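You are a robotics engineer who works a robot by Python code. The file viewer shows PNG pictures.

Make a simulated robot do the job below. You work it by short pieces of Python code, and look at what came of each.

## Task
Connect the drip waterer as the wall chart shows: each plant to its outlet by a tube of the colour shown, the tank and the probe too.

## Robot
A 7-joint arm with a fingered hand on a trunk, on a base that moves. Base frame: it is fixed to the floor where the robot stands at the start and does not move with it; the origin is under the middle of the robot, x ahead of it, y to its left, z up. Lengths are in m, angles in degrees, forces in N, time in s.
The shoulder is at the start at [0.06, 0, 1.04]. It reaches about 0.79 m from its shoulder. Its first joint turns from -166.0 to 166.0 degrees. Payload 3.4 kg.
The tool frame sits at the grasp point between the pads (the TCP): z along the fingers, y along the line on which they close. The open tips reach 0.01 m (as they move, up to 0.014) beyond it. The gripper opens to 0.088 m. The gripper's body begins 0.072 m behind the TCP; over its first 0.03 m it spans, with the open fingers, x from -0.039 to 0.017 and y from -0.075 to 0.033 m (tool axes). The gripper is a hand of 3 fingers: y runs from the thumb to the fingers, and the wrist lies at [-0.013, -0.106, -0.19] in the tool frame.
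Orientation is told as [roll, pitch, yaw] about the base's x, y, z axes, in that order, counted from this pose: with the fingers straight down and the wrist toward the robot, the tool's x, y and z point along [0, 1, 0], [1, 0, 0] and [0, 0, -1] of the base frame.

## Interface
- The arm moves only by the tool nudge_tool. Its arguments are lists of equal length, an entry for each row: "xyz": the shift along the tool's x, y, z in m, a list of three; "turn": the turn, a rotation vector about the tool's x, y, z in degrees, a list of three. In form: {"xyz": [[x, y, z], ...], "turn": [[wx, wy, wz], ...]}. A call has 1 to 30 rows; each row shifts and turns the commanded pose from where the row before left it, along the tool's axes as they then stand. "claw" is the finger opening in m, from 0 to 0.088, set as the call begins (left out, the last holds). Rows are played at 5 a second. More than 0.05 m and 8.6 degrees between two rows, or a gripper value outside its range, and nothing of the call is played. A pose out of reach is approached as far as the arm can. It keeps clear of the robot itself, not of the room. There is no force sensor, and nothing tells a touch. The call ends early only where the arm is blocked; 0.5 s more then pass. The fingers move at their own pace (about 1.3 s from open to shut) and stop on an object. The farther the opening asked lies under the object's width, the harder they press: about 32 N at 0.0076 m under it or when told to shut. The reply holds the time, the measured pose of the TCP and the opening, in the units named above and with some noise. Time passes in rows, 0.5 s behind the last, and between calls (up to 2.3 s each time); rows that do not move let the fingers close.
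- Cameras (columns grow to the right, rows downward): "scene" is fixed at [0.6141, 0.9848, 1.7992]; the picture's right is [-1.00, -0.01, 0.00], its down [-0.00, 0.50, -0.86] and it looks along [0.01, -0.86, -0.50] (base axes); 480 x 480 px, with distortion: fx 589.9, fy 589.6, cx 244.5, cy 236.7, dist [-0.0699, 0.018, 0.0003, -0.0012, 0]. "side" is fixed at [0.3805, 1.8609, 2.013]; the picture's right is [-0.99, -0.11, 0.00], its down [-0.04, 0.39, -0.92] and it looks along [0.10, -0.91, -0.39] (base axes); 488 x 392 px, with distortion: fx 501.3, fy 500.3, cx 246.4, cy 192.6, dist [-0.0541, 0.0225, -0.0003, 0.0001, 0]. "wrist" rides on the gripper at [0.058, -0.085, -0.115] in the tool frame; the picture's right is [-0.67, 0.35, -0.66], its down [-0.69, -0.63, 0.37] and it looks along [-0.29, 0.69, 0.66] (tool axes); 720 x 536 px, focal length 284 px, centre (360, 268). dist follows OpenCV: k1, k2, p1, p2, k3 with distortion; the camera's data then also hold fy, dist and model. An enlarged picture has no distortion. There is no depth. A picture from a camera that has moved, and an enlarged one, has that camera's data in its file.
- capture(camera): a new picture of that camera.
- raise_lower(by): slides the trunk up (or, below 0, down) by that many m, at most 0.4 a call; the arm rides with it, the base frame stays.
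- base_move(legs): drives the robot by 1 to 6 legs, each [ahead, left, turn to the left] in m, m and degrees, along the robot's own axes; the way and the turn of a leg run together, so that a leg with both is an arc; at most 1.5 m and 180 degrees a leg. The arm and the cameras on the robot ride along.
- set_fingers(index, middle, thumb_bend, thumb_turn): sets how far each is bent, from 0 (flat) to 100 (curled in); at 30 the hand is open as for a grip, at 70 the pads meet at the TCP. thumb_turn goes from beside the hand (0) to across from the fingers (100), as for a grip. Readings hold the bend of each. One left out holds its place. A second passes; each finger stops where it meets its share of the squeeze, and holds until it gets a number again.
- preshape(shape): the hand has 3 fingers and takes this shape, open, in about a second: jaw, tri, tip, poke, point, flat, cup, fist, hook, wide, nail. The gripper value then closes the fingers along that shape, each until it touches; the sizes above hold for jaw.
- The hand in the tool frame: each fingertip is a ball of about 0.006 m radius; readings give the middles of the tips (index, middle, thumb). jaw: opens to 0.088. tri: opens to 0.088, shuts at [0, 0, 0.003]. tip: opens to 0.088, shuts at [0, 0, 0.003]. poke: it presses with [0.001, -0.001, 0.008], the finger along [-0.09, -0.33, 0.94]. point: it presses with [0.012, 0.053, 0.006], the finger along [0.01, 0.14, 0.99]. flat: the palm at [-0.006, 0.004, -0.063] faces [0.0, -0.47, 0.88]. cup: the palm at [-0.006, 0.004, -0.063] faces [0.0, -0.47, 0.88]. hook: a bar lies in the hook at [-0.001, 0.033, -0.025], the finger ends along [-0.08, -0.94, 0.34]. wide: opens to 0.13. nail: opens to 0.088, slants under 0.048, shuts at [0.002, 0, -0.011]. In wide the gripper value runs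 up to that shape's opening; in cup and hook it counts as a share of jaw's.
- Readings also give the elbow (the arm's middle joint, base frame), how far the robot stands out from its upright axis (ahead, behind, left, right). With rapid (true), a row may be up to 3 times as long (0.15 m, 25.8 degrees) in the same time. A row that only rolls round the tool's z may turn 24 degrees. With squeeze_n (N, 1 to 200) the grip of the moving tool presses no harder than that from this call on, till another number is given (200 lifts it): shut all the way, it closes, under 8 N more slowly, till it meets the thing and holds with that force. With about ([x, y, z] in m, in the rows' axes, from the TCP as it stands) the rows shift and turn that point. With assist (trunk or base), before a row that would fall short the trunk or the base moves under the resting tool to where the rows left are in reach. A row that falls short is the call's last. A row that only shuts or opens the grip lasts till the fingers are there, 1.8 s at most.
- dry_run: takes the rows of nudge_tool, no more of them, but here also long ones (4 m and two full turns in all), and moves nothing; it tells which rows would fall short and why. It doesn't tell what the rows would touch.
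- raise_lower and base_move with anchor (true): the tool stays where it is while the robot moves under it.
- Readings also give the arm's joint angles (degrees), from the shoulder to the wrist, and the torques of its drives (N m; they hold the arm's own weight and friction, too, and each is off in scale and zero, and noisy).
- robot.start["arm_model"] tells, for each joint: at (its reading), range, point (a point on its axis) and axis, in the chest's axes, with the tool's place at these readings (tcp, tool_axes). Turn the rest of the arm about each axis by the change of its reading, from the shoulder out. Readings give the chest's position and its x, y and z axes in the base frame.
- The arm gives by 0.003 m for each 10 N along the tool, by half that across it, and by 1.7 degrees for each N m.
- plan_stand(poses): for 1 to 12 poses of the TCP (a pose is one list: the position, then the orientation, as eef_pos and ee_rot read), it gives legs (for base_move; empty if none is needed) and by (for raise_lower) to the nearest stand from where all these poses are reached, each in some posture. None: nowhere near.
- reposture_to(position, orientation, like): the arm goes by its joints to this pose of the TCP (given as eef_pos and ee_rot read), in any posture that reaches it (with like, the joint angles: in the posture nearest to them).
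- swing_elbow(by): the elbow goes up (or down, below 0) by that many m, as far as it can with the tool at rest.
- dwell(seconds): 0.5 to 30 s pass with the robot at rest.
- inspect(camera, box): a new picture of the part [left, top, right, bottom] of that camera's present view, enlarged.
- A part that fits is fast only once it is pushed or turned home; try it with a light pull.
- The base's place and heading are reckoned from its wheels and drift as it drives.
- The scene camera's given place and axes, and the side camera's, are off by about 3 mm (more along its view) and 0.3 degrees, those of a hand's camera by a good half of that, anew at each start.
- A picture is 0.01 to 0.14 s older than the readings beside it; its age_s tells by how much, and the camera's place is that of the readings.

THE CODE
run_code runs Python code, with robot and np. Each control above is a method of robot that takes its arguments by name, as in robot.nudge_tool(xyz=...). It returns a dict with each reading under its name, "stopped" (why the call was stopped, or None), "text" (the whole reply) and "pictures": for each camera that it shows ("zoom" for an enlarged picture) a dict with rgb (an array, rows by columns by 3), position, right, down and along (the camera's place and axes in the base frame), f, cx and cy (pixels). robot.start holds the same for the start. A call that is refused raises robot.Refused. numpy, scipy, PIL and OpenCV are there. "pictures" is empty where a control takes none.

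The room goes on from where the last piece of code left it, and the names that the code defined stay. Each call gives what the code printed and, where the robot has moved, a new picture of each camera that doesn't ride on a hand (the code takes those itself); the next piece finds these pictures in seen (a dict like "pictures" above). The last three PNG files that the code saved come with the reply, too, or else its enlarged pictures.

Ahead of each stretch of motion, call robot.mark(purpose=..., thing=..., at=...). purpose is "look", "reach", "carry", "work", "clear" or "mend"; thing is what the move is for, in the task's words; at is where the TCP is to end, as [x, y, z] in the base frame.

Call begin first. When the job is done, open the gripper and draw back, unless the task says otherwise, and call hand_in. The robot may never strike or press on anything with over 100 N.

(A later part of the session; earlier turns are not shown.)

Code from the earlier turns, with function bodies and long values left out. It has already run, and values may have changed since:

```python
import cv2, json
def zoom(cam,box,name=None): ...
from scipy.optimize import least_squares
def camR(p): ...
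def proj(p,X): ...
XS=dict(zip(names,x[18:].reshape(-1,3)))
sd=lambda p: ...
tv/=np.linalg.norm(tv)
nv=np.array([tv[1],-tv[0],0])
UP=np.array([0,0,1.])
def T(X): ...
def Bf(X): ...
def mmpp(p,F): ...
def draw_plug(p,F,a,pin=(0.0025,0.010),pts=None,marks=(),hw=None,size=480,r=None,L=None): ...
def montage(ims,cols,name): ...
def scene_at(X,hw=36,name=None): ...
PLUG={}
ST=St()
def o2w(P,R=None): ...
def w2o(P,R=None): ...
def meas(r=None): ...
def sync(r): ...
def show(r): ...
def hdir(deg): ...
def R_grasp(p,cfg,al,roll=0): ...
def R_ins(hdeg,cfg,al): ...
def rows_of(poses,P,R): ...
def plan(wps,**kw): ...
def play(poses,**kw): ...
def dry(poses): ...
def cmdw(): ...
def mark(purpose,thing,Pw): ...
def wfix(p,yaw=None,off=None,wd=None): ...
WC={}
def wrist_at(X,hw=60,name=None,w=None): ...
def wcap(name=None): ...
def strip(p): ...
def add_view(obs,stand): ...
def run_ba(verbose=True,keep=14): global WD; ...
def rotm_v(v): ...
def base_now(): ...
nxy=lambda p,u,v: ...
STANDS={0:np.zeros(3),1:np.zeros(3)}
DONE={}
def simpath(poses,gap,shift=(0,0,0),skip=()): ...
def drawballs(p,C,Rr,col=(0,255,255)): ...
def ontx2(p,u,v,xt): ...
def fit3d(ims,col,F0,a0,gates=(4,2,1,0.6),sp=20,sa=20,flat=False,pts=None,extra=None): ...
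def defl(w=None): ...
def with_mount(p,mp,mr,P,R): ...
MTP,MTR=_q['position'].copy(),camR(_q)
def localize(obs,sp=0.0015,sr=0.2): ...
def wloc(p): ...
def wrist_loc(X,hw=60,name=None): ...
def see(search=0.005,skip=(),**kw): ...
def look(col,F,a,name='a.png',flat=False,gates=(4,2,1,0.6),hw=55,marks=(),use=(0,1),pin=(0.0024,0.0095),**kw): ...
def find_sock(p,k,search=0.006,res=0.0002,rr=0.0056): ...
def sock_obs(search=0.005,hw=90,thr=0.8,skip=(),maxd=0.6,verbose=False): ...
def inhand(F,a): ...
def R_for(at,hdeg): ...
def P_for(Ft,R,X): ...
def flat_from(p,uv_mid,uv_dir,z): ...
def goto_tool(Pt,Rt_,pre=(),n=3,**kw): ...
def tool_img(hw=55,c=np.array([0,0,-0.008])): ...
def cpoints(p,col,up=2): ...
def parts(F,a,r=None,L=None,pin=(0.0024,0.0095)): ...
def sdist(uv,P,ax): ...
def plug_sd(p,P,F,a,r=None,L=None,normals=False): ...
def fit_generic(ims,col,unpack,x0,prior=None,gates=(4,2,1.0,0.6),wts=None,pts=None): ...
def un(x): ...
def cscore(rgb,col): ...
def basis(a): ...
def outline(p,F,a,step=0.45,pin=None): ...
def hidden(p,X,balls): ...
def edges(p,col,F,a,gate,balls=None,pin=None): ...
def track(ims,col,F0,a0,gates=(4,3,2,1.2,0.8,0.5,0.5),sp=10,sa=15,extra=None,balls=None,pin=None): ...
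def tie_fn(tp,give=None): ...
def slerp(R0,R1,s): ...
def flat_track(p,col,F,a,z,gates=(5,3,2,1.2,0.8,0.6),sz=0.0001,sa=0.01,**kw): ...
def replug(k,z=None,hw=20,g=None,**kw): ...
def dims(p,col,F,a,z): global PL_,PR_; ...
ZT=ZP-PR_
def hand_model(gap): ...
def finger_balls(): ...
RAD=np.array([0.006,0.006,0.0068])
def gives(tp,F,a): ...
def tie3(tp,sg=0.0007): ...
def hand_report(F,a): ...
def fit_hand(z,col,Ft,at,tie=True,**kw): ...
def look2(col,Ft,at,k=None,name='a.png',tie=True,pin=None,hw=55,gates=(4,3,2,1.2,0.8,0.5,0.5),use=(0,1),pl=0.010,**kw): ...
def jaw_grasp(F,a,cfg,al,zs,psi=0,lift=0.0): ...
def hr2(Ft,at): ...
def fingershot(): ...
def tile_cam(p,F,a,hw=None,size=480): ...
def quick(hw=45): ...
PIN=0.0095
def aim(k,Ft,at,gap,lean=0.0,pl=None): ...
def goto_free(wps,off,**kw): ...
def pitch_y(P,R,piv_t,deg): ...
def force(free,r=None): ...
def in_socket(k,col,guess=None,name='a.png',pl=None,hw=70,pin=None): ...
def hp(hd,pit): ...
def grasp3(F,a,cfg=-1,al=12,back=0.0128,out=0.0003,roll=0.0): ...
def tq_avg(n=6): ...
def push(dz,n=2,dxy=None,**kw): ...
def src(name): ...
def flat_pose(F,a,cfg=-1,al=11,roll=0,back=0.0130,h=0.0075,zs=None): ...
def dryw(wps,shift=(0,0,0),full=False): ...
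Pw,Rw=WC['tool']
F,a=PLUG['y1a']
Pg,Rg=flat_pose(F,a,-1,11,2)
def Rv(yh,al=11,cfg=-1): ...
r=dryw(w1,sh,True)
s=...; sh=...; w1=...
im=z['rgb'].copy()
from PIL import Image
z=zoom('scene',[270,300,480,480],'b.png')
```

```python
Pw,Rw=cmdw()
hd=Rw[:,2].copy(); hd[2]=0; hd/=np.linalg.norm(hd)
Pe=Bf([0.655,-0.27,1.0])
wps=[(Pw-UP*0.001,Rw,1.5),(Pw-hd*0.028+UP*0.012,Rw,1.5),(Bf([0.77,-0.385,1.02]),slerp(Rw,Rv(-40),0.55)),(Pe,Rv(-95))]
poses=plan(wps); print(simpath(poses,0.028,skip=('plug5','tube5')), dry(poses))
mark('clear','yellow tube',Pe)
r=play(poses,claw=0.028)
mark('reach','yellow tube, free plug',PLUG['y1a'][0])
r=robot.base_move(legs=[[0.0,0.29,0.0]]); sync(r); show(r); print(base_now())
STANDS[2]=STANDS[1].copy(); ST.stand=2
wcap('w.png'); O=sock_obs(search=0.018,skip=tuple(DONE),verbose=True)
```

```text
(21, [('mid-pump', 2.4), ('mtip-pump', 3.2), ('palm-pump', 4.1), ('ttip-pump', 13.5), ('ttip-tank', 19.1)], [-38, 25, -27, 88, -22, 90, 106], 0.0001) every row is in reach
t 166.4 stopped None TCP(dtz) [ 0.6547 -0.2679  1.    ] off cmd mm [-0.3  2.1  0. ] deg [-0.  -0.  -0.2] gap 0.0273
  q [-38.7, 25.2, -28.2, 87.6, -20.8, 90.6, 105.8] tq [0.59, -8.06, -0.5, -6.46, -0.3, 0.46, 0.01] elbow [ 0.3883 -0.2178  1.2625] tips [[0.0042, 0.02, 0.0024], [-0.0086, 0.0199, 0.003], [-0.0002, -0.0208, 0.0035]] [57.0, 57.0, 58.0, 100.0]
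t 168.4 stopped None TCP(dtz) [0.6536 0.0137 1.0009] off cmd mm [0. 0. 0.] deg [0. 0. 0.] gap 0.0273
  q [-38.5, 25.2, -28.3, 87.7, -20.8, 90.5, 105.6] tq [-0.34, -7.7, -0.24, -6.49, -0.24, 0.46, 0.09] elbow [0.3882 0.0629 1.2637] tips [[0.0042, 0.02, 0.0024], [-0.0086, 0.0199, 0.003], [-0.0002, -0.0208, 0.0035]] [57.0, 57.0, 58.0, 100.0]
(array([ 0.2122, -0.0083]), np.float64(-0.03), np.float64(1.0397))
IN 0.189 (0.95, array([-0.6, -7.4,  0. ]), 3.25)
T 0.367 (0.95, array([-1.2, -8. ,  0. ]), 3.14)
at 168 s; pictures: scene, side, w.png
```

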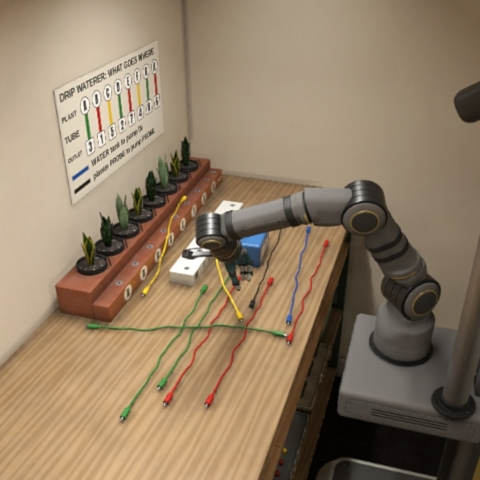

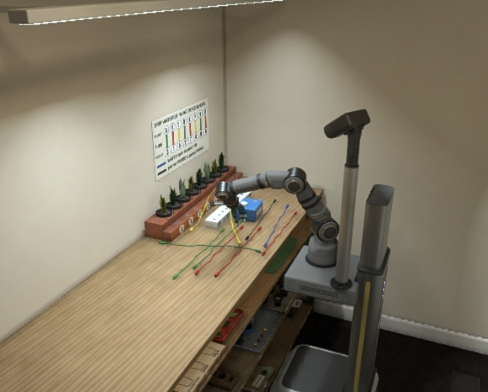

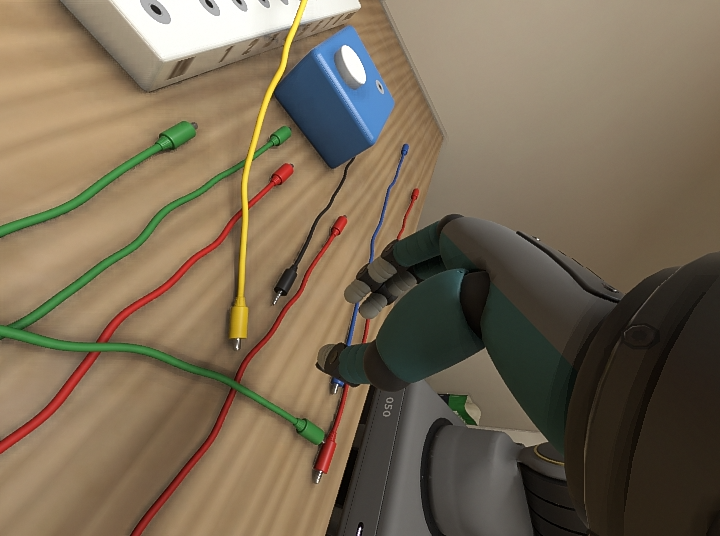

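```python
print(src('wrist_at')); print(src('strip')); print(src('wfix')); print(src('wloc'))
add_view(O,2); run_ba()
def plug_obs(keys,verbose=False,gates=(5,3,2,1.2,0.8)):
    w=wfix(WC['w']); out=[]; ims=[]
    C,Rr=finger_balls(); Pw,Rw=o2w(*meas()); balls=(Pw+C@Rw.T,Rr)
    for k in keys:
        F,a=PLUG[k]; M=F-0.012*a; c=(M-w['position'])@camR(w)[2]
        if c<0.04 or np.linalg.norm(M-w['position'])>0.42: continue
        u=proj(w,M); m=0.016*w['f']/c
        if not(m<u[0]<720-m and m<u[1]<536-m): continue
        z=wrist_at(M,int(np.clip(0.045*w['f']/c,60,110)))
        try: F2,a2,uu=flat_track(z,k[0],F,a,M[2],gates=gates,sa=0.02,balls=balls)
        except Exception as e: continue
        M2=F2-0.012*a2; ok=WC['ne'][0]>=55 and np.degrees(np.arccos(min(1,a2@a)))<4
        if verbose: print(k,round(c,3),WC['ne'],round(WC['so'].cost,1),np.round(T(M2-M)*1000,1),round(np.degrees(np.arccos(min(1,a2@a))),1),ok)
        ims.append(draw_plug(z,F2,a2,pts=uu[0],size=240,pin=(0.0024,0.0095)))
        if ok:
            XS['p'+k]=M; s=strip(z); out.append(('p'+k,s,proj(z,M2)))
    WC['pims']=ims
    return out
def localize(obs,sp=0.0015,sr=0.2):
    w=wfix(WC['w']); P,R=w['position'],camR(w); Pw,Rw=o2w(*meas()); P2=Pw+Rw@MTP; P=(P+P2)/2; piv=Pw
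    def pose(e): M=rotm_v(np.radians(e[3:])); return piv+M@(P-piv)+e[:3]/1000,R@M.T
    if obs:
        X=np.array([XS[o[0]] for o in obs]); xy=np.array([nxy(o[1],*o[2]) for o in obs]); sg=np.array([0.5/o[1]['f'] for o in obs]); sx=np.array([0.0004 if o[0][0]=='p' else 0.00012 for o in obs])
        def f(e):
            Pc,Rc=pose(e); c=(X-Pc)@Rc.T; r=((c[:,:2]/c[:,2:]-xy)/np.hypot(sg,sx/c[:,2])[:,None]).ravel()
            return np.r_[np.sign(r)*2*np.sqrt(np.log1p((r/2)**2)),e[:3]/1000/sp,e[3:]/sr]
        def f0(e):
            Pc,Rc=pose(e); c=(X-Pc)@Rc.T; r=((c[:,:2]/c[:,2:]-xy)/np.hypot(sg,0.0005/c[:,2])[:,None]).ravel()
            return np.r_[r,e[:3]/1000/sp,e[3:]/sr]
        so=least_squares(f,least_squares(f0,np.zeros(6),loss='soft_l1').x); e=so.x; sd=np.sqrt(np.diag(np.linalg.inv(so.jac.T@so.jac))); cost=so.cost
    else: e=np.zeros(6); sd=np.ones(6); cost=0
    WC['pose']=pose(e); Pc,Rc=WC['pose']; Rtool=Rc.T@MTR; Ptool=Pc-Rtool@MTP; WC['tool']=(Ptool,Rtool)
    print('loc',[o[0] for o in obs],'cost',round(cost,1),'tool-reading mm',np.round(T(Ptool-Pw)*1000,1),'tool-cmd',np.round(T(Ptool-cmdw()[0])*1000,1),'sd',np.round(sd[:3],2),'rot',np.round(e[3:],2))
    return Ptool,Rtool
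def see(search=0.005,skip=(),plugs=(),verbose=False,**kw):
    wcap(); WC['obs']=sock_obs(search=search,hw=90,thr=0.8,skip=tuple(skip)+tuple(DONE))+(plug_obs(plugs,verbose) if plugs else []); return localize(WC['obs'],**kw)
Pw,Rw=see(plugs=('y1a','g3a','r3a','ka','r2b','r1b','g2b','g1b'),verbose=True)
montage(WC['pims'],4,'a.png')
```

```text
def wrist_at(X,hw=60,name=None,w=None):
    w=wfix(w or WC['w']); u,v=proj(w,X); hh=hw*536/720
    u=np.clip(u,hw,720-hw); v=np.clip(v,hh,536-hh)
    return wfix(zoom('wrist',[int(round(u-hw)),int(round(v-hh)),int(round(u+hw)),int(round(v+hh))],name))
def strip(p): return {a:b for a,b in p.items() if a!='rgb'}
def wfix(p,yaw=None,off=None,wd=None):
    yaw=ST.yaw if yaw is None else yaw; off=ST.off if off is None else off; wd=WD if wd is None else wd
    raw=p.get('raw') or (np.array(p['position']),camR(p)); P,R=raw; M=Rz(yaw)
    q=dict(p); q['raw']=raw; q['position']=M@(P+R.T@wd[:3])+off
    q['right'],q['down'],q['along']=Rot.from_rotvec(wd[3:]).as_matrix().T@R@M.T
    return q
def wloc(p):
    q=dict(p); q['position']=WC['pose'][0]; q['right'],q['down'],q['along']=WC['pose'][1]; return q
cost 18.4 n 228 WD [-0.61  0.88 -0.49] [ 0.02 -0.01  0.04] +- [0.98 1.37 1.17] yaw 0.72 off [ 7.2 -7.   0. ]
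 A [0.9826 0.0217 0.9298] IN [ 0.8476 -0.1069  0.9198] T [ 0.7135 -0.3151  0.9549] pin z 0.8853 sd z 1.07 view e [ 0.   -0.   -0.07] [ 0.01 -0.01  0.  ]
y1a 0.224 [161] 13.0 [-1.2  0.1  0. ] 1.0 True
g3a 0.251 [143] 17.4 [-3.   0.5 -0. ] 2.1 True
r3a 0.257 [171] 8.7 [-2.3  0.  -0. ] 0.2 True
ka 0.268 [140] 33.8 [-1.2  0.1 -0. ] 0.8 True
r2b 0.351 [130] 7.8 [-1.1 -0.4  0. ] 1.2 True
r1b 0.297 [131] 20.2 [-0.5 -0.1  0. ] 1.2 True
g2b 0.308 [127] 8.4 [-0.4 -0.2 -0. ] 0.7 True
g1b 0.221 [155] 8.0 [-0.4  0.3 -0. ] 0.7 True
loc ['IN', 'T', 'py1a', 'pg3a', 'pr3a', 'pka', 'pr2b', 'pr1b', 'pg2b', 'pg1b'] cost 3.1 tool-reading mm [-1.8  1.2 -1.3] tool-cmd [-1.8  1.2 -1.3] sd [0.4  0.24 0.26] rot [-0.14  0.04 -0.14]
at 168 s; pictures: a.png
```

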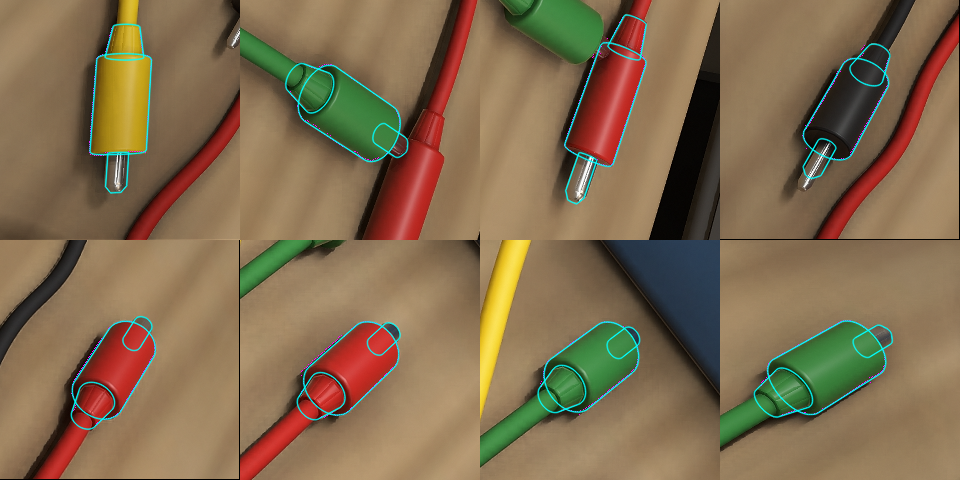

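```python
def topview(p,X,hw=0.05,z=None,size=480,P=None,R=None,gap=0.022):
    z=ZT+0.0022 if z is None else z; c=T(X); g=np.linspace(-hw,hw,size)
    dd,tt=np.meshgrid(c[0]-g,c[1]-g,indexing='ij'); W=dd[...,None]*nv+tt[...,None]*tv+z*UP
    U=proj(p,W.reshape(-1,3)).reshape(size,size,2).astype(np.float32); im=cv2.remap(np.asarray(p['rgb']),U[...,0],U[...,1],cv2.INTER_LINEAR).copy()
    if P is not None:
        C,Rr,N=hand_model(gap); Xs=T(P+C@R.T); k=size/2/hw
        for x,r,n in zip(Xs,Rr,N):
            if x[2]-r<z+0.006: cv2.circle(im,(int(size/2-(x[1]-c[1])*k),int(size/2-(x[0]-c[0])*k)),int(r*k),(0,255,255),1)
    return im
F,a=PLUG['y1a']; Pg,Rg=flat_pose(F,a,-1,11,2)
wz=wrist_loc(F,90)
montage([topview(wz,F-0.012*a,P=Pg,R=Rg,gap=0.022),topview(scene_at(F,30),F-0.012*a,P=Pg,R=Rg,gap=0.022)],2,'a.png')
poses=plan([(Pg+UP*0.03,Rg),(Pg+UP*0.014,Rg)]); print(simpath(poses,0.022),dry(poses))
```

```text
(9, [('mtip-table', 16.9), ('mid-table', 22.7), ('palm-table', 82.5), ('cam-pump', 92.9), ('cam-table', 157.4)], [-25, 49, -31, 72, 8, 102, 138], 0.0) every row is in reach
at 168 s; pictures: scene, side, a.png
```

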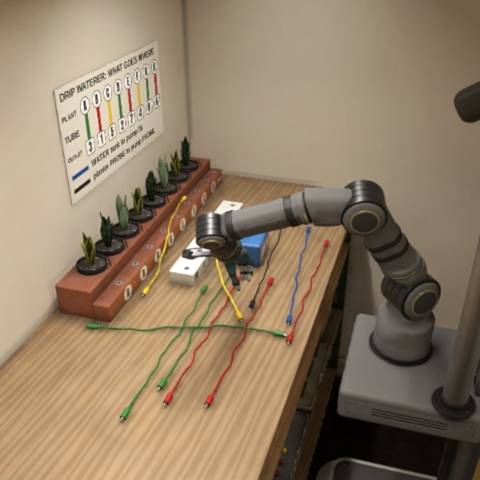

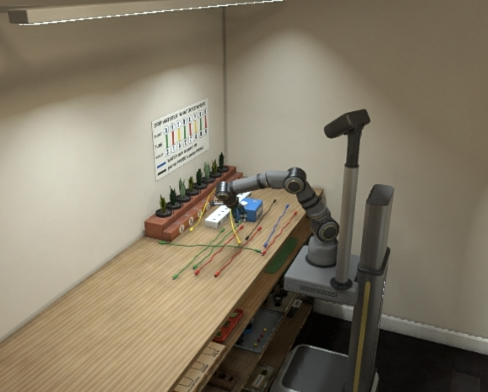

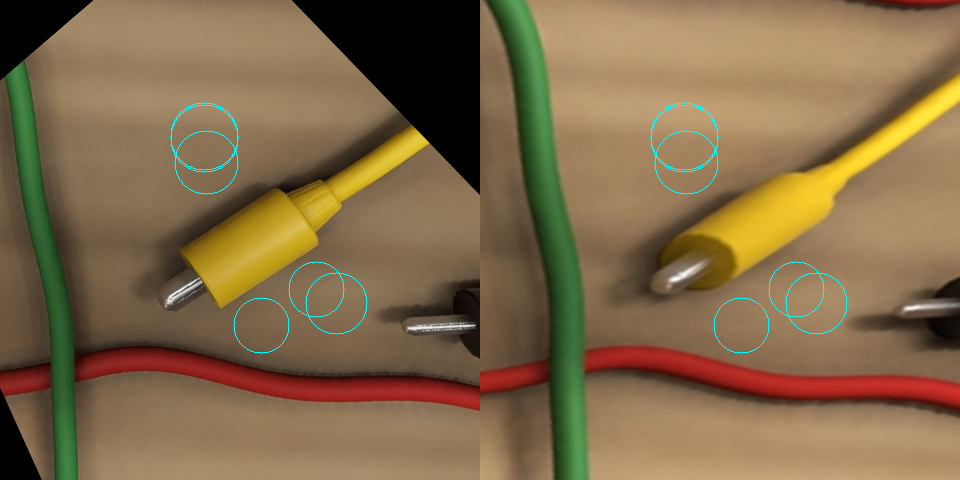

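```python
mark('reach','yellow tube, free plug',Pg)
r=goto_tool(Pg+UP*0.012,Rg,pre=[(Pg+UP*0.035,Rg)],n=1.5,claw=0.022)
Pw,Rw=see(plugs=('g3a','r3a','ka','r2b','r1b','g2b','g1b','ba'),verbose=True)
def fit_lying(k,name='a.png',free=False,**kw):
    """fit lying plug k in the hand camera (and the scene camera), with the tool pose last seen"""
    F,a=PLUG[k]; Pw,Rw=WC['tool']; wz=wrist_loc(F-0.012*a,60); sz=scene_at(F-0.012*a,16)
    C,Rr=finger_balls(); balls=(Pw+C@Rw.T,Rr); z=(F-0.012*a)[2]
    F2,a2,u=track([wz],k[0],F,a,gates=(4,3,2,1.2,0.8,0.5),sp=20,sa=30,balls=balls,extra=lambda F,a:[((F-0.012*a)[2]-z)/0.0002,a[2]/0.02],**kw)
    print(k,'moved mm',np.round(T(F2-F)*1000,1),'deg',round(np.degrees(np.arccos(min(1,a2@a))),1),WC['ne'],round(WC['so'].cost,1))
    tp=Pw+np.array(ST.last['fingertips'])@Rw.T; ims=[]
    for i,p in enumerate((wz,sz)):
        q=dict(p); q['rgb']=drawballs(p,tp,RAD,(255,255,0)); ims.append(draw_plug(q,F2,a2,pts=u[0] if i==0 else None,hw=(28 if i==0 else 32)/mmpp(p,F),pin=(0.0025,PIN)))
    montage(ims,2,name); return F2,a2
F,a=fit_lying('y1a')
```

```text
t 171.0 stopped None TCP(dtz) [0.665  0.0081 0.901 ] off cmd mm [ 0.4  0.5 -1.3] deg [ 0.   0.1 -0. ] gap 0.0213
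  q [-24.5, 50.0, -30.9, 70.6, 8.1, 102.5, 137.6] tq [0.48, -10.54, -1.4, -5.76, -0.22, 0.55, 0.0] elbow [0.4783 0.0724 1.1832] tips [[0.0054, 0.0174, 0.0034], [-0.0089, 0.0171, 0.0032], [-0.0002, -0.0173, 0.0017]] [60.0, 60.0, 60.0, 100.0]
g3a 0.254 [0] 0.0 [0. 0. 0.] 0.1 False
r3a 0.276 [0] 0.0 [0. 0. 0.] 0.1 False
ka 0.181 [94] 47.0 [3.8 3.5 0. ] 8.7 False
r2b 0.202 [121] 21.3 [1.2 2.9 0. ] 1.3 True
r1b 0.129 [160] 26.8 [ 2.   2.9 -0.1] 0.6 True
ba 0.265 [0] 0.0 [0. 0. 0.] 0.4 False
loc ['pr2b', 'pr1b'] cost 1.9 tool-reading mm [-2.1  0.9  1.1] tool-cmd [-1.7  1.4 -0.2] sd [0.8  0.69 0.82] rot [-0.03  0.   -0.01]
y1a moved mm [-0.6  0.9  0. ] deg 1.0 [100] 4.4
at 171 s; pictures: scene, side, a.png
```

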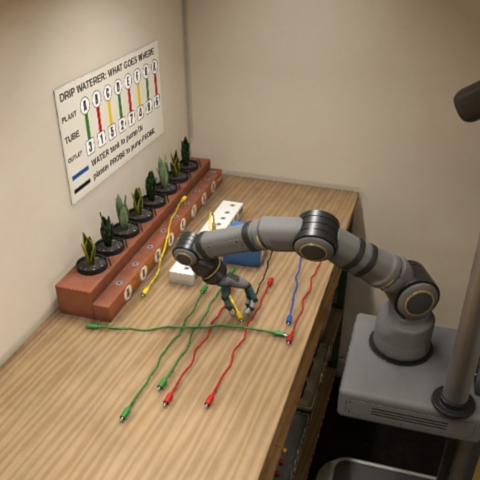

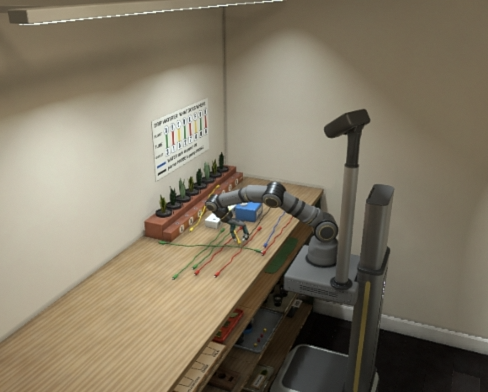

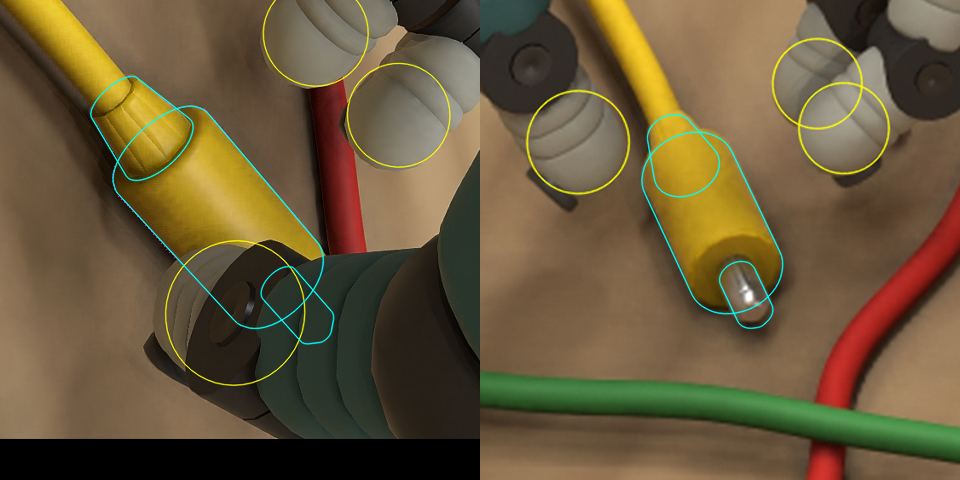

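```python
PLUG['y1a']=(F,a)
Pg,Rg=flat_pose(F,a,-1,11,1,h=0.0072)
free_t=np.array(ST.last['joint torques'])
r=goto_tool(Pg,Rg,n=3)
print('force',force(free_t))
Pw,Rw=see(plugs=('r2b','r1b','g2b'))
print('tip heights',np.round(((Pw+np.array(r['fingertips'])@Rw.T)[:,2]-ZT)*1000,1))
Ft,at=inhand(F,a)
Ft,at=look2('y',Ft,at,None,tie=False,pl=PIN,sp=2,sa=5)
```

```text
t 172.4 stopped None TCP(dtz) [0.6647 0.009  0.8916] off cmd mm [0.6 0.7 2.8] deg [-0.1 -0.  -0.3] gap 0.0215
  q [-24.7, 50.1, -30.6, 72.3, 8.4, 100.0, 137.5] tq [-0.5, -9.09, -0.68, -3.94, 0.21, -0.32, 0.01] elbow [0.4761 0.0736 1.1856] tips [[0.0054, 0.0174, 0.0034], [-0.0089, 0.0171, 0.0032], [-0.0007, -0.018, 0.0025]] [60.0, 60.0, 60.0, 100.0]
force [ 1.5 -1.2  4.7]
loc ['pr2b'] cost 0.0 tool-reading mm [-1.3  1.2  0. ] tool-cmd [-0.7  1.9  2.8] sd [1.25 0.8  0.87] rot [-0.    0.    0.01]
tip heights [ 8.6 11.5 10.1]
in hand F [-0.0151  0.0014  0.0101] a [-0.9849 -0.0101  0.1726] alpha 9.9 behind [21.5  7.5 15.3] outward [3.1 5.7 5. ] give [3.6 4.1 6.9] sd [0.09 0.1  0.1  0.85 0.19] [114, 90]
  F [0.6529 0.0234 0.8846] a [-0.5441  0.8388  0.0173]
at 172 s; pictures: scene, side, a.png
```

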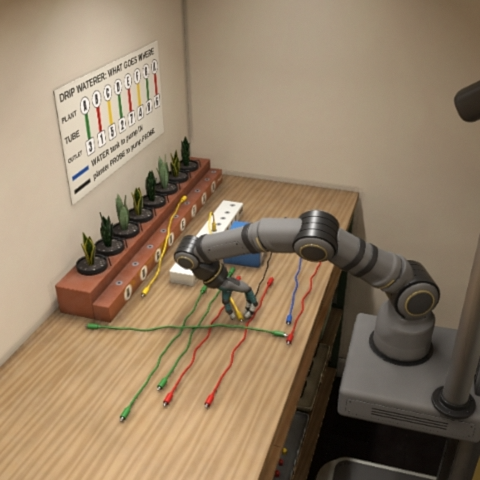

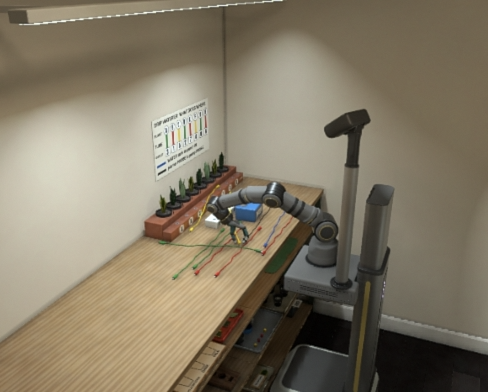

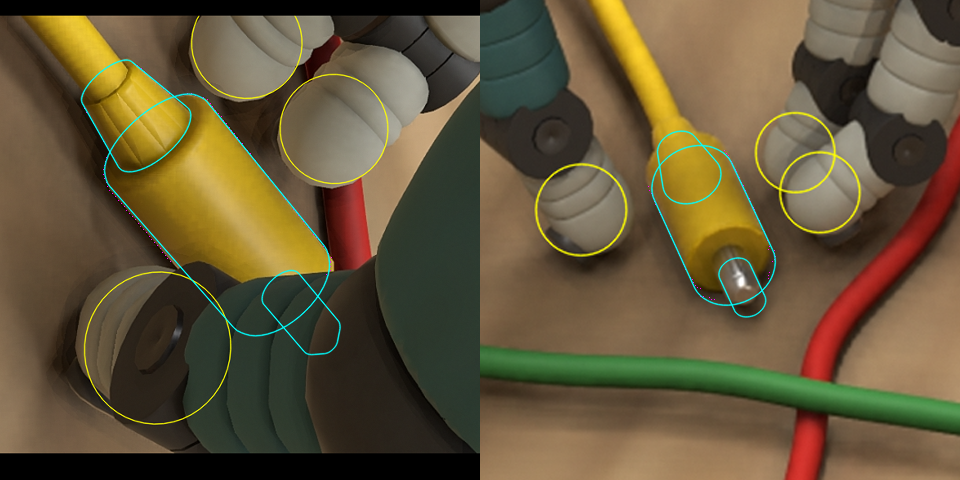

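```python
Ft1,at1=look2('y',Ft,at,None,tie=False,pl=PIN,sp=5,sa=8,use=(0,))
im=replug('y1a')
wcap('w.png')
z=scene_at(PLUG['y1a'][0]-0.012*PLUG['y1a'][1],12,'b.png')
Pw,Rw=see(plugs=('y1a','r2b','r1b','g2b'),verbose=True)
print('tip heights',np.round(((Pw+np.array(ST.last['fingertips'])@Rw.T)[:,2]-ZT)*1000,1))
hand_report(*inhand(*PLUG['y1a']))
```

```text
in hand F [-0.014  -0.0012  0.007 ] a [-0.9843 -0.021   0.1752] alpha 10.1 behind [20.1  6.  13.5] outward [0.1 2.8 2.1] give [5.7 5.9 3.9] sd [0.46 0.21 0.45 1.97 0.47] [112]
  F [0.6561 0.0234 0.8874] a [-0.5351  0.8447  0.0145]
y1a [0.6543 0.0217 0.8855] yaw 123.2 pitch 0.3 [117] 3.5
y1a 0.157 [107] 10.1 [-1.9  3.1  0. ] 0.3 True
r2b 0.193 [123] 19.9 [-1.7  1.5  0. ] 1.3 True
loc ['py1a', 'pr2b'] cost 0.8 tool-reading mm [-2.1  0.  -0.8] tool-cmd [-1.5  0.7  2. ] sd [0.61 0.36 0.55] rot [-0.01  0.01 -0.07]
tip heights [ 7.8 10.7  9.3]
in hand F [-0.0139 -0.0001  0.0081] a [-0.9828 -0.0048  0.1844] alpha 10.6 behind [19.9  5.9 13.9] outward [1.1 3.9 3.1] give [4.9 5.1 4.9] sd [0.2  0.14 0.1  0.66 0.58] [123]
at 172 s; pictures: a.png, w.png, b.png
```

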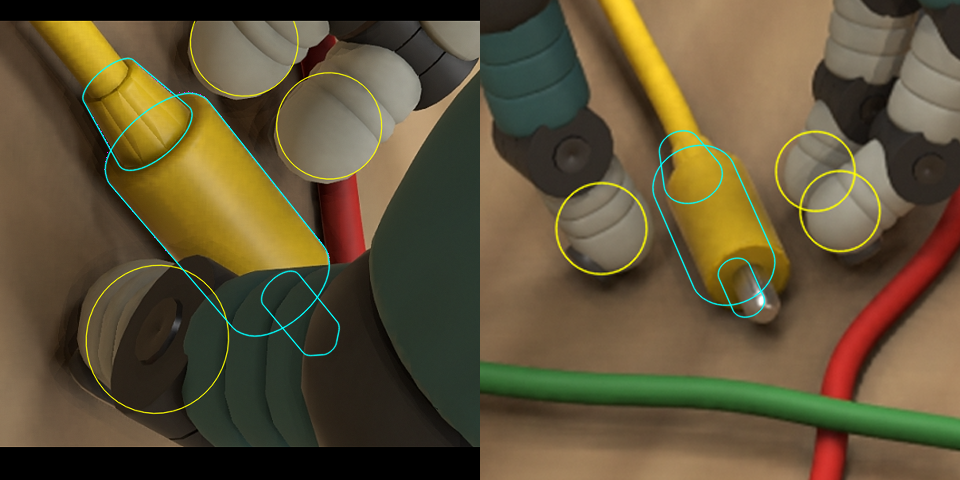

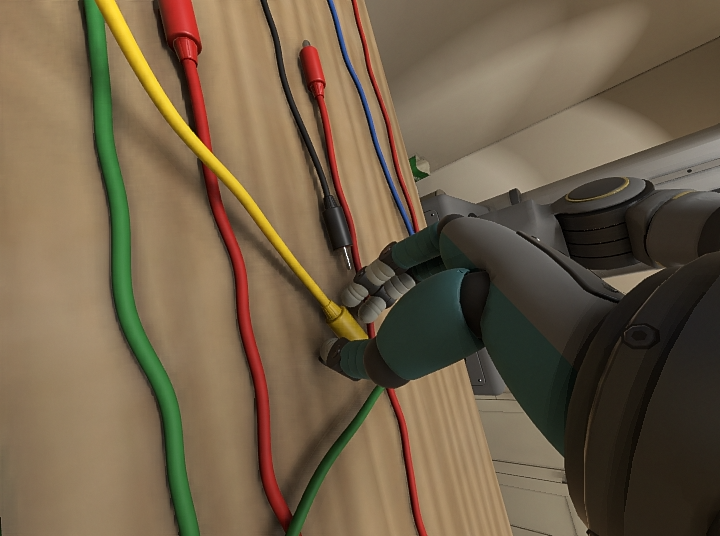

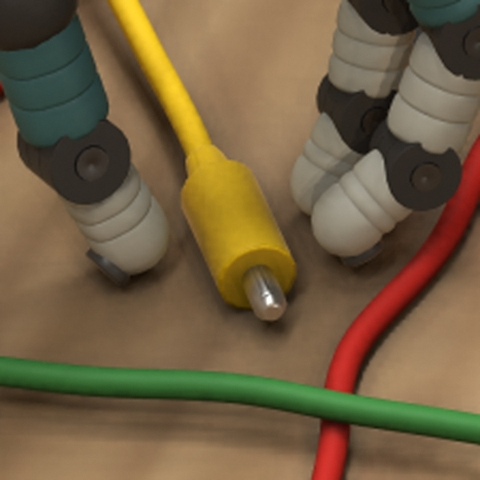

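```python
def heights():
    Pw,Rw=WC['tool']; return np.round(((Pw+np.array(ST.last['fingertips'])@Rw.T)[:,2]-ZT)*1000,1)
r=push(0.0025,n=1,dxy=-PLUG['y1a'][1]*0.0008*0)
print('force',force(free_t))
Pw,Rw=see(plugs=('y1a','r2b'),verbose=True); print('tip heights',heights())
hand_report(*inhand(*PLUG['y1a']))
z=scene_at(PLUG['y1a'][0]-0.012*PLUG['y1a'][1],12,'b.png')
```

```text
t 173.1 stopped None TCP(dtz) [0.6645 0.0086 0.8914] off cmd mm [0.4 0.3 5.1] deg [-0.2 -0.1 -0.2] gap 0.0222
  q [-24.8, 50.1, -30.7, 72.4, 8.4, 99.8, 137.5] tq [0.54, -6.2, -0.11, -2.61, 0.33, -1.3, -0.08] elbow [0.4761 0.0736 1.1856] tips [[0.0054, 0.0174, 0.0034], [-0.0089, 0.0171, 0.0032], [-0.0007, -0.018, 0.0025]] [61.0, 60.0, 60.0, 100.0]
force [ 0.8  0.6 12.9]
y1a 0.157 [106] 9.9 [-1.7  2.9  0. ] 0.2 True
r2b 0.193 [117] 16.2 [-1.5  1.4  0. ] 1.5 True
loc ['py1a', 'pr2b'] cost 0.8 tool-reading mm [-2.2  0.2 -0.8] tool-cmd [-1.8  0.5  4.3] sd [0.61 0.36 0.55] rot [-0.02  0.01 -0.08]
tip heights [ 7.6 10.5  9.1]
in hand F [-0.0139 -0.0005  0.0079] a [-0.9832 -0.0044  0.1824] alpha 10.5 behind [19.9  5.9 13.9] outward [0.9 3.7 2.9] give [5.3 5.4 4.5] sd [0.2  0.14 0.1  0.68 0.58] [117]
at 173 s; pictures: scene, side, b.png
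```

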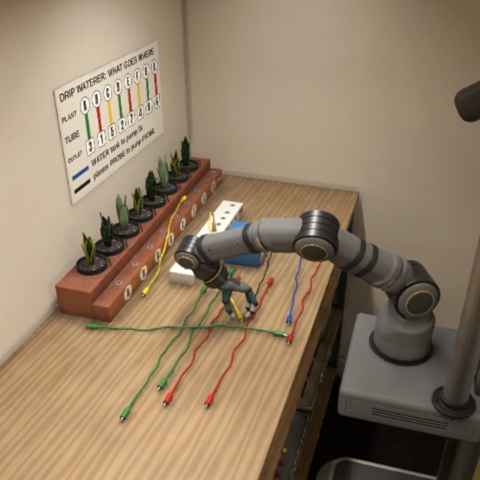

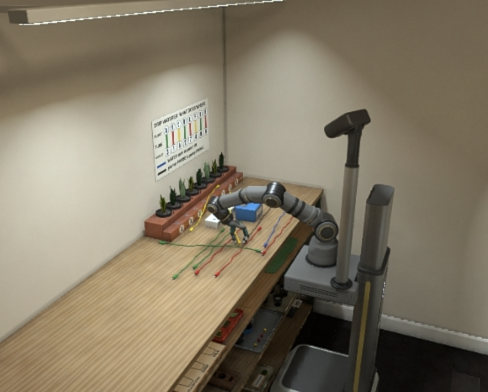

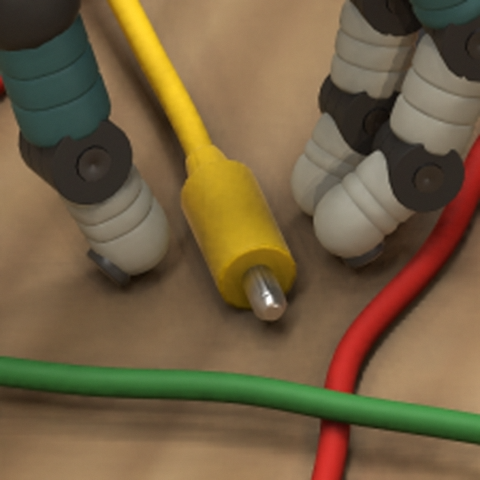

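```python
r=push(-0.001,n=4,claw=0.0,squeeze_n=7)
print('force',force(free_t))
Pw,Rw=see(plugs=('r2b',),verbose=True); print('tip heights',heights())
Ft,at=look2('y',*inhand(*PLUG['y1a']),None,tie=False,pl=PIN,sp=3,sa=8)
```

```text
t 174.8 stopped None TCP(dtz) [0.6629 0.0065 0.8921] off cmd mm [-1.3 -1.9  4.8] deg [-0.3  0.2 -0.2] gap 0.0076
  q [-24.8, 50.1, -30.8, 72.4, 8.2, 100.2, 137.5] tq [-0.3, -7.5, 0.44, -4.29, 0.78, -2.87, -0.15] elbow [0.4761 0.0736 1.1856] tips [[0.005, 0.01, 0.0043], [-0.0094, 0.0096, 0.0036], [-0.0002, -0.0111, 0.0015]] [64.0, 67.0, 66.0, 100.0]
force [-5.5 -1.6 13. ]
r2b 0.192 [121] 17.5 [-0.2  3.6 -0. ] 0.8 True
loc ['pr2b'] cost 0.1 tool-reading mm [-1.6  2.1  0.5] tool-cmd [-2.9  0.2  5.3] sd [1.25 0.79 0.87] rot [-0.03  0.02 -0.01]
tip heights [ 8.8 12.1 12. ]
in hand F [-0.0134  0.0016  0.0107] a [-0.9505  0.0996  0.2945] alpha 17.2 behind [18.5  5.1 16.5] outward [0.7 5.6 4.9] give [-2.2 -2.3 -1.1] sd [0.12 0.17 0.11 1.72 0.31] [62, 51]
  F [0.6514 0.0202 0.8847] a [-0.6298  0.7691 -0.1091]
at 175 s; pictures: scene, side, a.png
```

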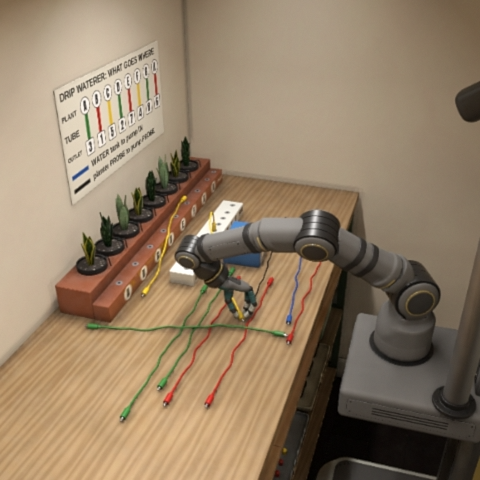

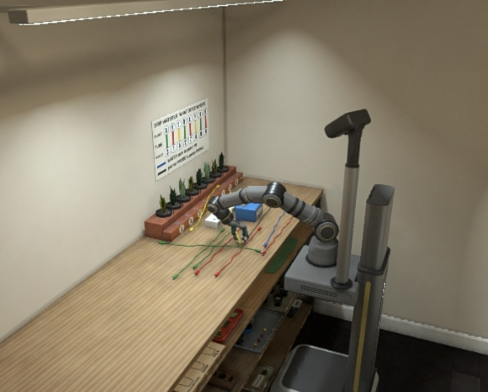

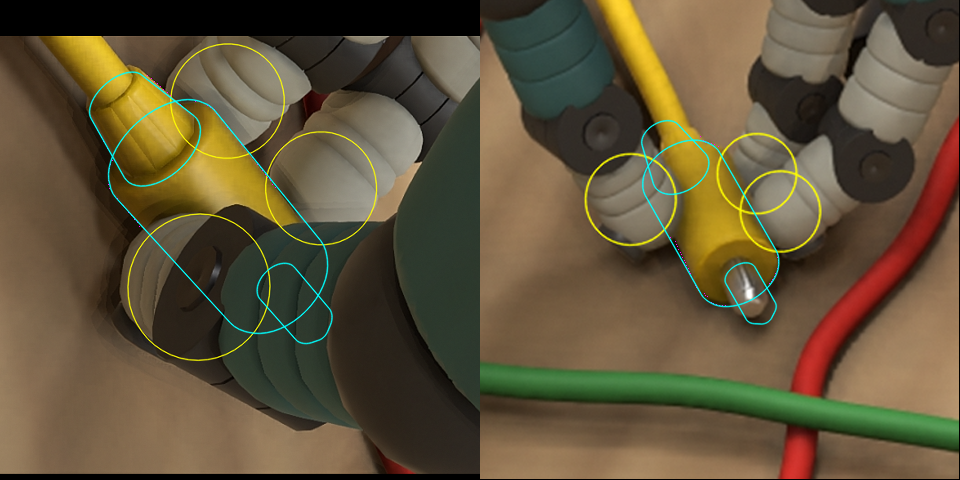

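```python
Pc,Rc=cmdw()
mark('carry','yellow tube plug to socket C',XS['C']+UP*0.016)
r=play(plan([(Pc+UP*0.001,Rc,4),(Pc+UP*0.004,Rc,1),(Pc+UP*0.025,Rc,2)]),claw=0.0,squeeze_n=20)
Pw,Rw=see(plugs=('r2b','r1b','g2b','ka'),verbose=True)
Ft,at=look2('y',np.array([-0.0139,0,0.008]),np.array([-0.983,0,0.18]),None,tie=True,pl=PIN,sp=3,sa=8)
```

```text
t 177.3 stopped None TCP(dtz) [0.6639 0.0083 0.911 ] off cmd mm [-0.2  0.  -1.3] deg [ 0.   0.  -0.1] gap 0.0053
  q [-24.9, 48.0, -31.2, 71.7, 7.7, 102.4, 137.1] tq [0.34, -10.43, -1.56, -5.7, -0.21, 0.72, 0.03] elbow [0.4709 0.0721 1.191 ] tips [[0.0057, 0.0089, 0.0044], [-0.0098, 0.0081, 0.0016], [0.0011, -0.0091, 0.0023]] [65.0, 69.0, 66.0, 100.0]
r2b 0.205 [119] 16.9 [2.1 5.2 0. ] 0.9 True
r1b 0.134 [130] 16.4 [ 1.7  5.2 -0. ] 1.5 True
ka 0.184 [91] 38.7 [3.9 4.2 0. ] 7.0 False
loc ['pr2b', 'pr1b'] cost 1.7 tool-reading mm [-1.7  0.7  0.7] tool-cmd [-2.   0.7 -0.6] sd [0.77 0.67 0.85] rot [-0.06 -0.   -0.02]
in hand F [-0.0132 -0.001   0.011 ] a [-0.9623 -0.0272  0.2681] alpha 15.6 behind [20.2  6.1 15.9] outward [1.3 8.2 4.6] give [-3.1 -0.4 -3.6] sd [0.12 0.14 0.11 1.38 0.29] [43, 54]
  F [0.6545 0.022  0.9034] a [-0.5301  0.8433 -0.0804]
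at 177 s; pictures: scene, side, a.png
```

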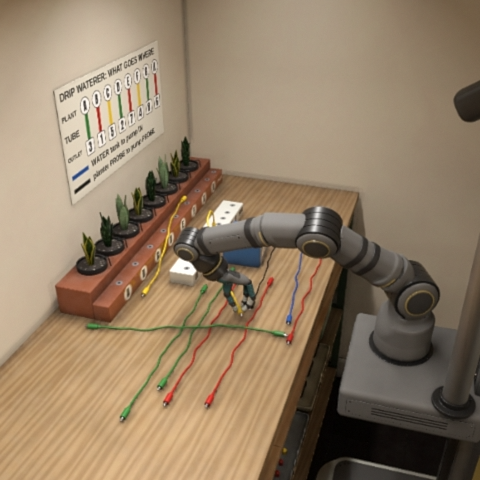

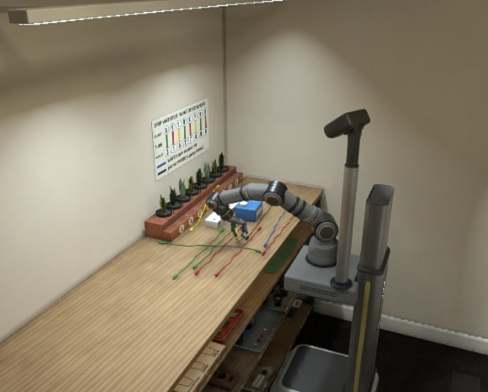

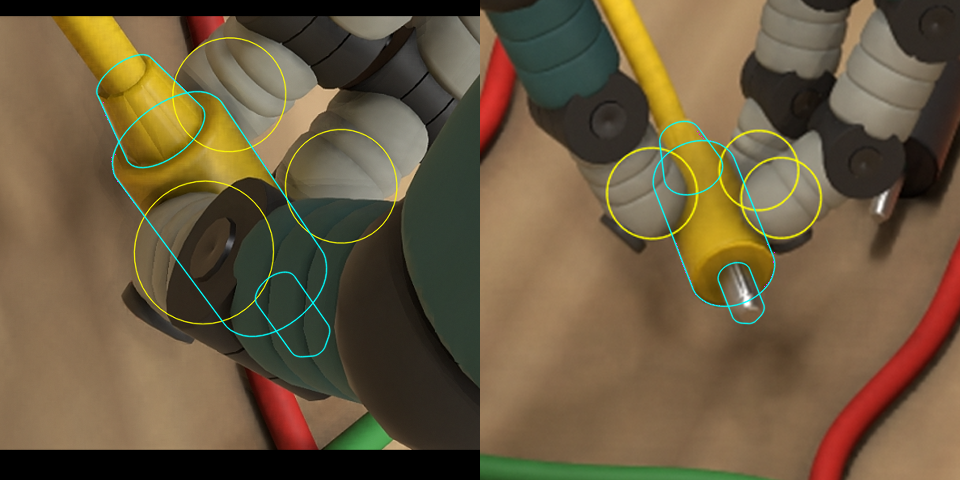

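```python
Pw,Rw=WC['tool']
C_,R_,N_=hand_model(0.008)
sel=[i for i,n in enumerate(N_) if n in('flange','wrist','cam','palm')]
c=Pw+Rw@np.array([0.01,-0.06,-0.11])
z1=scene_at(c,55); ps=sd(robot.capture(camera='side')['pictures']['side']); u,v=proj(ps,c)
z2=sd(zoom('side',[int(u)-35,int(v)-28,int(u)+35,int(v)+28]))
ims=[]
for z in (z1,z2):
    im=drawballs(z,Pw+C_[sel]@Rw.T,R_[sel]); 
    ims+= [cv2.resize(np.asarray(z['rgb']),(600,int(600*im.shape[0]/im.shape[1])))[:480],cv2.resize(im,(600,int(600*im.shape[0]/im.shape[1])))[:480]]
montage(ims,2,'a.png')
print(robot.start['arm_model'])
```

```text
{'at': [76.48, -2.32, -3.51, 84.51, 36.19, 90.29, -77.34], 'range': [[-164.0, 164.0], [-84.0, 118.0], [-147.0, 147.0], [2.0, 147.0], [-164.0, 164.0], [-115.0, 115.0], [-172.0, 172.0]], 'point': [[0.0607, -0.0001, -0.1532], [0.0608, -0.0001, 0.0003], [0.0602, 0.0029, 0.0784], [0.0645, -0.0236, 0.2618], [0.0808, -0.116, 0.3093], [0.1171, -0.3221, 0.3379], [0.1592, -0.3221, 0.2819]], 'axis': [[-0.0008, 0.0001, -1.0], [0.9723, 0.2338, -0.0008], [-0.0087, 0.0392, 0.9992], [0.9847, 0.174, 0.0017], [0.1721, -0.9757, 0.1356], [0.7798, 0.2191, 0.5864], [0.601, 0.0001, -0.7993]], 'slides': [False, False, False, False, False, False, False], 'tcp': [0.2228, -0.3094, 0.148], 'tool_axes': [[0.0, 1.0, 0.0001], [1.0, 0.0, -0.001], [-0.001, 0.0001, -1.0]]}
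at 177 s; pictures: a.png
```

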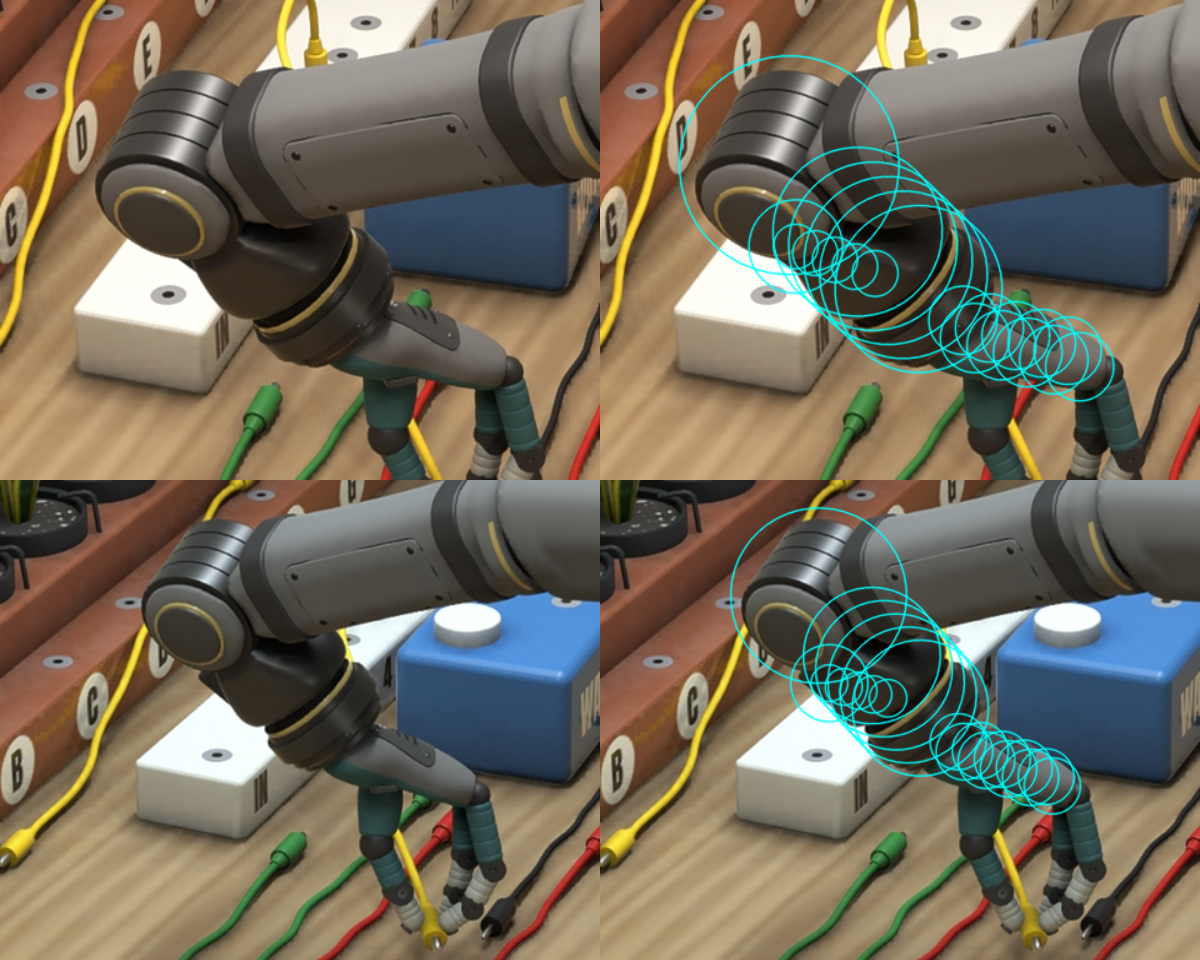

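```python
Pc,Rc=cmdw()
F,a=PLUG['y1a']
mark('mend','yellow tube, free plug',Pg)
r=play(plan([(Pc-UP*0.0185,Rc,2)]))
Pg,Rg=flat_pose(F,a,-1,7,3,back=0.0138,h=0.0085)
off=np.array(Bf([-0.0018,0.0006,0.0006]))
r=play(plan([(Pc-UP*0.0185,Rc,1),(Pg-off+UP*0.002,Rg,2)]),claw=0.021)
im=replug('y1a')
Pw,Rw=see(plugs=('y1a','r2b','r1b'),verbose=True); print('tip heights',heights())
hand_report(*inhand(*PLUG['y1a']))
F,a=fit_lying('y1a')
```

```text
t 178.7 stopped None TCP(dtz) [0.6651 0.0082 0.8942] off cmd mm [ 0.9 -0.2  0.4] deg [ 0.   0.  -0.1] gap 0.0059
  q [-24.8, 49.8, -30.7, 72.2, 8.4, 100.3, 137.4] tq [0.05, -10.31, -1.17, -4.93, -0.1, 0.52, 0.05] elbow [0.4732 0.0726 1.1874] tips [[0.0057, 0.0089, 0.0044], [-0.0092, 0.0076, 0.0021], [0.0011, -0.0091, 0.0023]] [65.0, 70.0, 66.0, 100.0]
t 181.0 stopped None TCP(dtz) [0.6647 0.0062 0.8921] off cmd mm [-0.4 -1.5  0.6] deg [ 0.3 -0.  -0.1] gap 0.0211
  q [-26.7, 50.7, -31.7, 72.0, 6.9, 100.0, 140.6] tq [0.01, -10.63, -1.75, -4.7, -0.33, 0.33, 0.14] elbow [0.4738 0.0804 1.1812] tips [[0.0046, 0.0161, 0.0028], [-0.01, 0.0169, 0.0028], [0.0002, -0.017, 0.0023]] [61.0, 60.0, 61.0, 100.0]
y1a [0.6557 0.0229 0.8854] yaw 124.2 pitch 0.2 [118] 4.8
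y1a 0.158 [64] 1.9 [-2.   2.2  0. ] 0.9 True
r2b 0.201 [123] 14.7 [-2.7 -1.4  0. ] 2.7 True
r1b 0.129 [156] 18.9 [-0.6 -1.  -0. ] 1.9 True
loc ['py1a', 'pr2b', 'pr1b'] cost 1.3 tool-reading mm [-1.8  2.6 -1.3] tool-cmd [-2.2  1.1 -0.7] sd [0.46 0.32 0.46] rot [ 0.03 -0.   -0.03]
tip heights [ 9.4 11.3  8.8]
in hand F [-0.0149 -0.002   0.0072] a [-0.9922  0.0209  0.1226] alpha 7.0 behind [19.6  5.  15.9] outward [2.  3.8 3. ] give [6.1 6.8 1.7] sd [0.1  0.14 0.1  0.55 0.23] [156]
y1a moved mm [-0.2  0.5 -0.1] deg 0.8 [90] 1.8
at 181 s; pictures: scene, side, a.png
```

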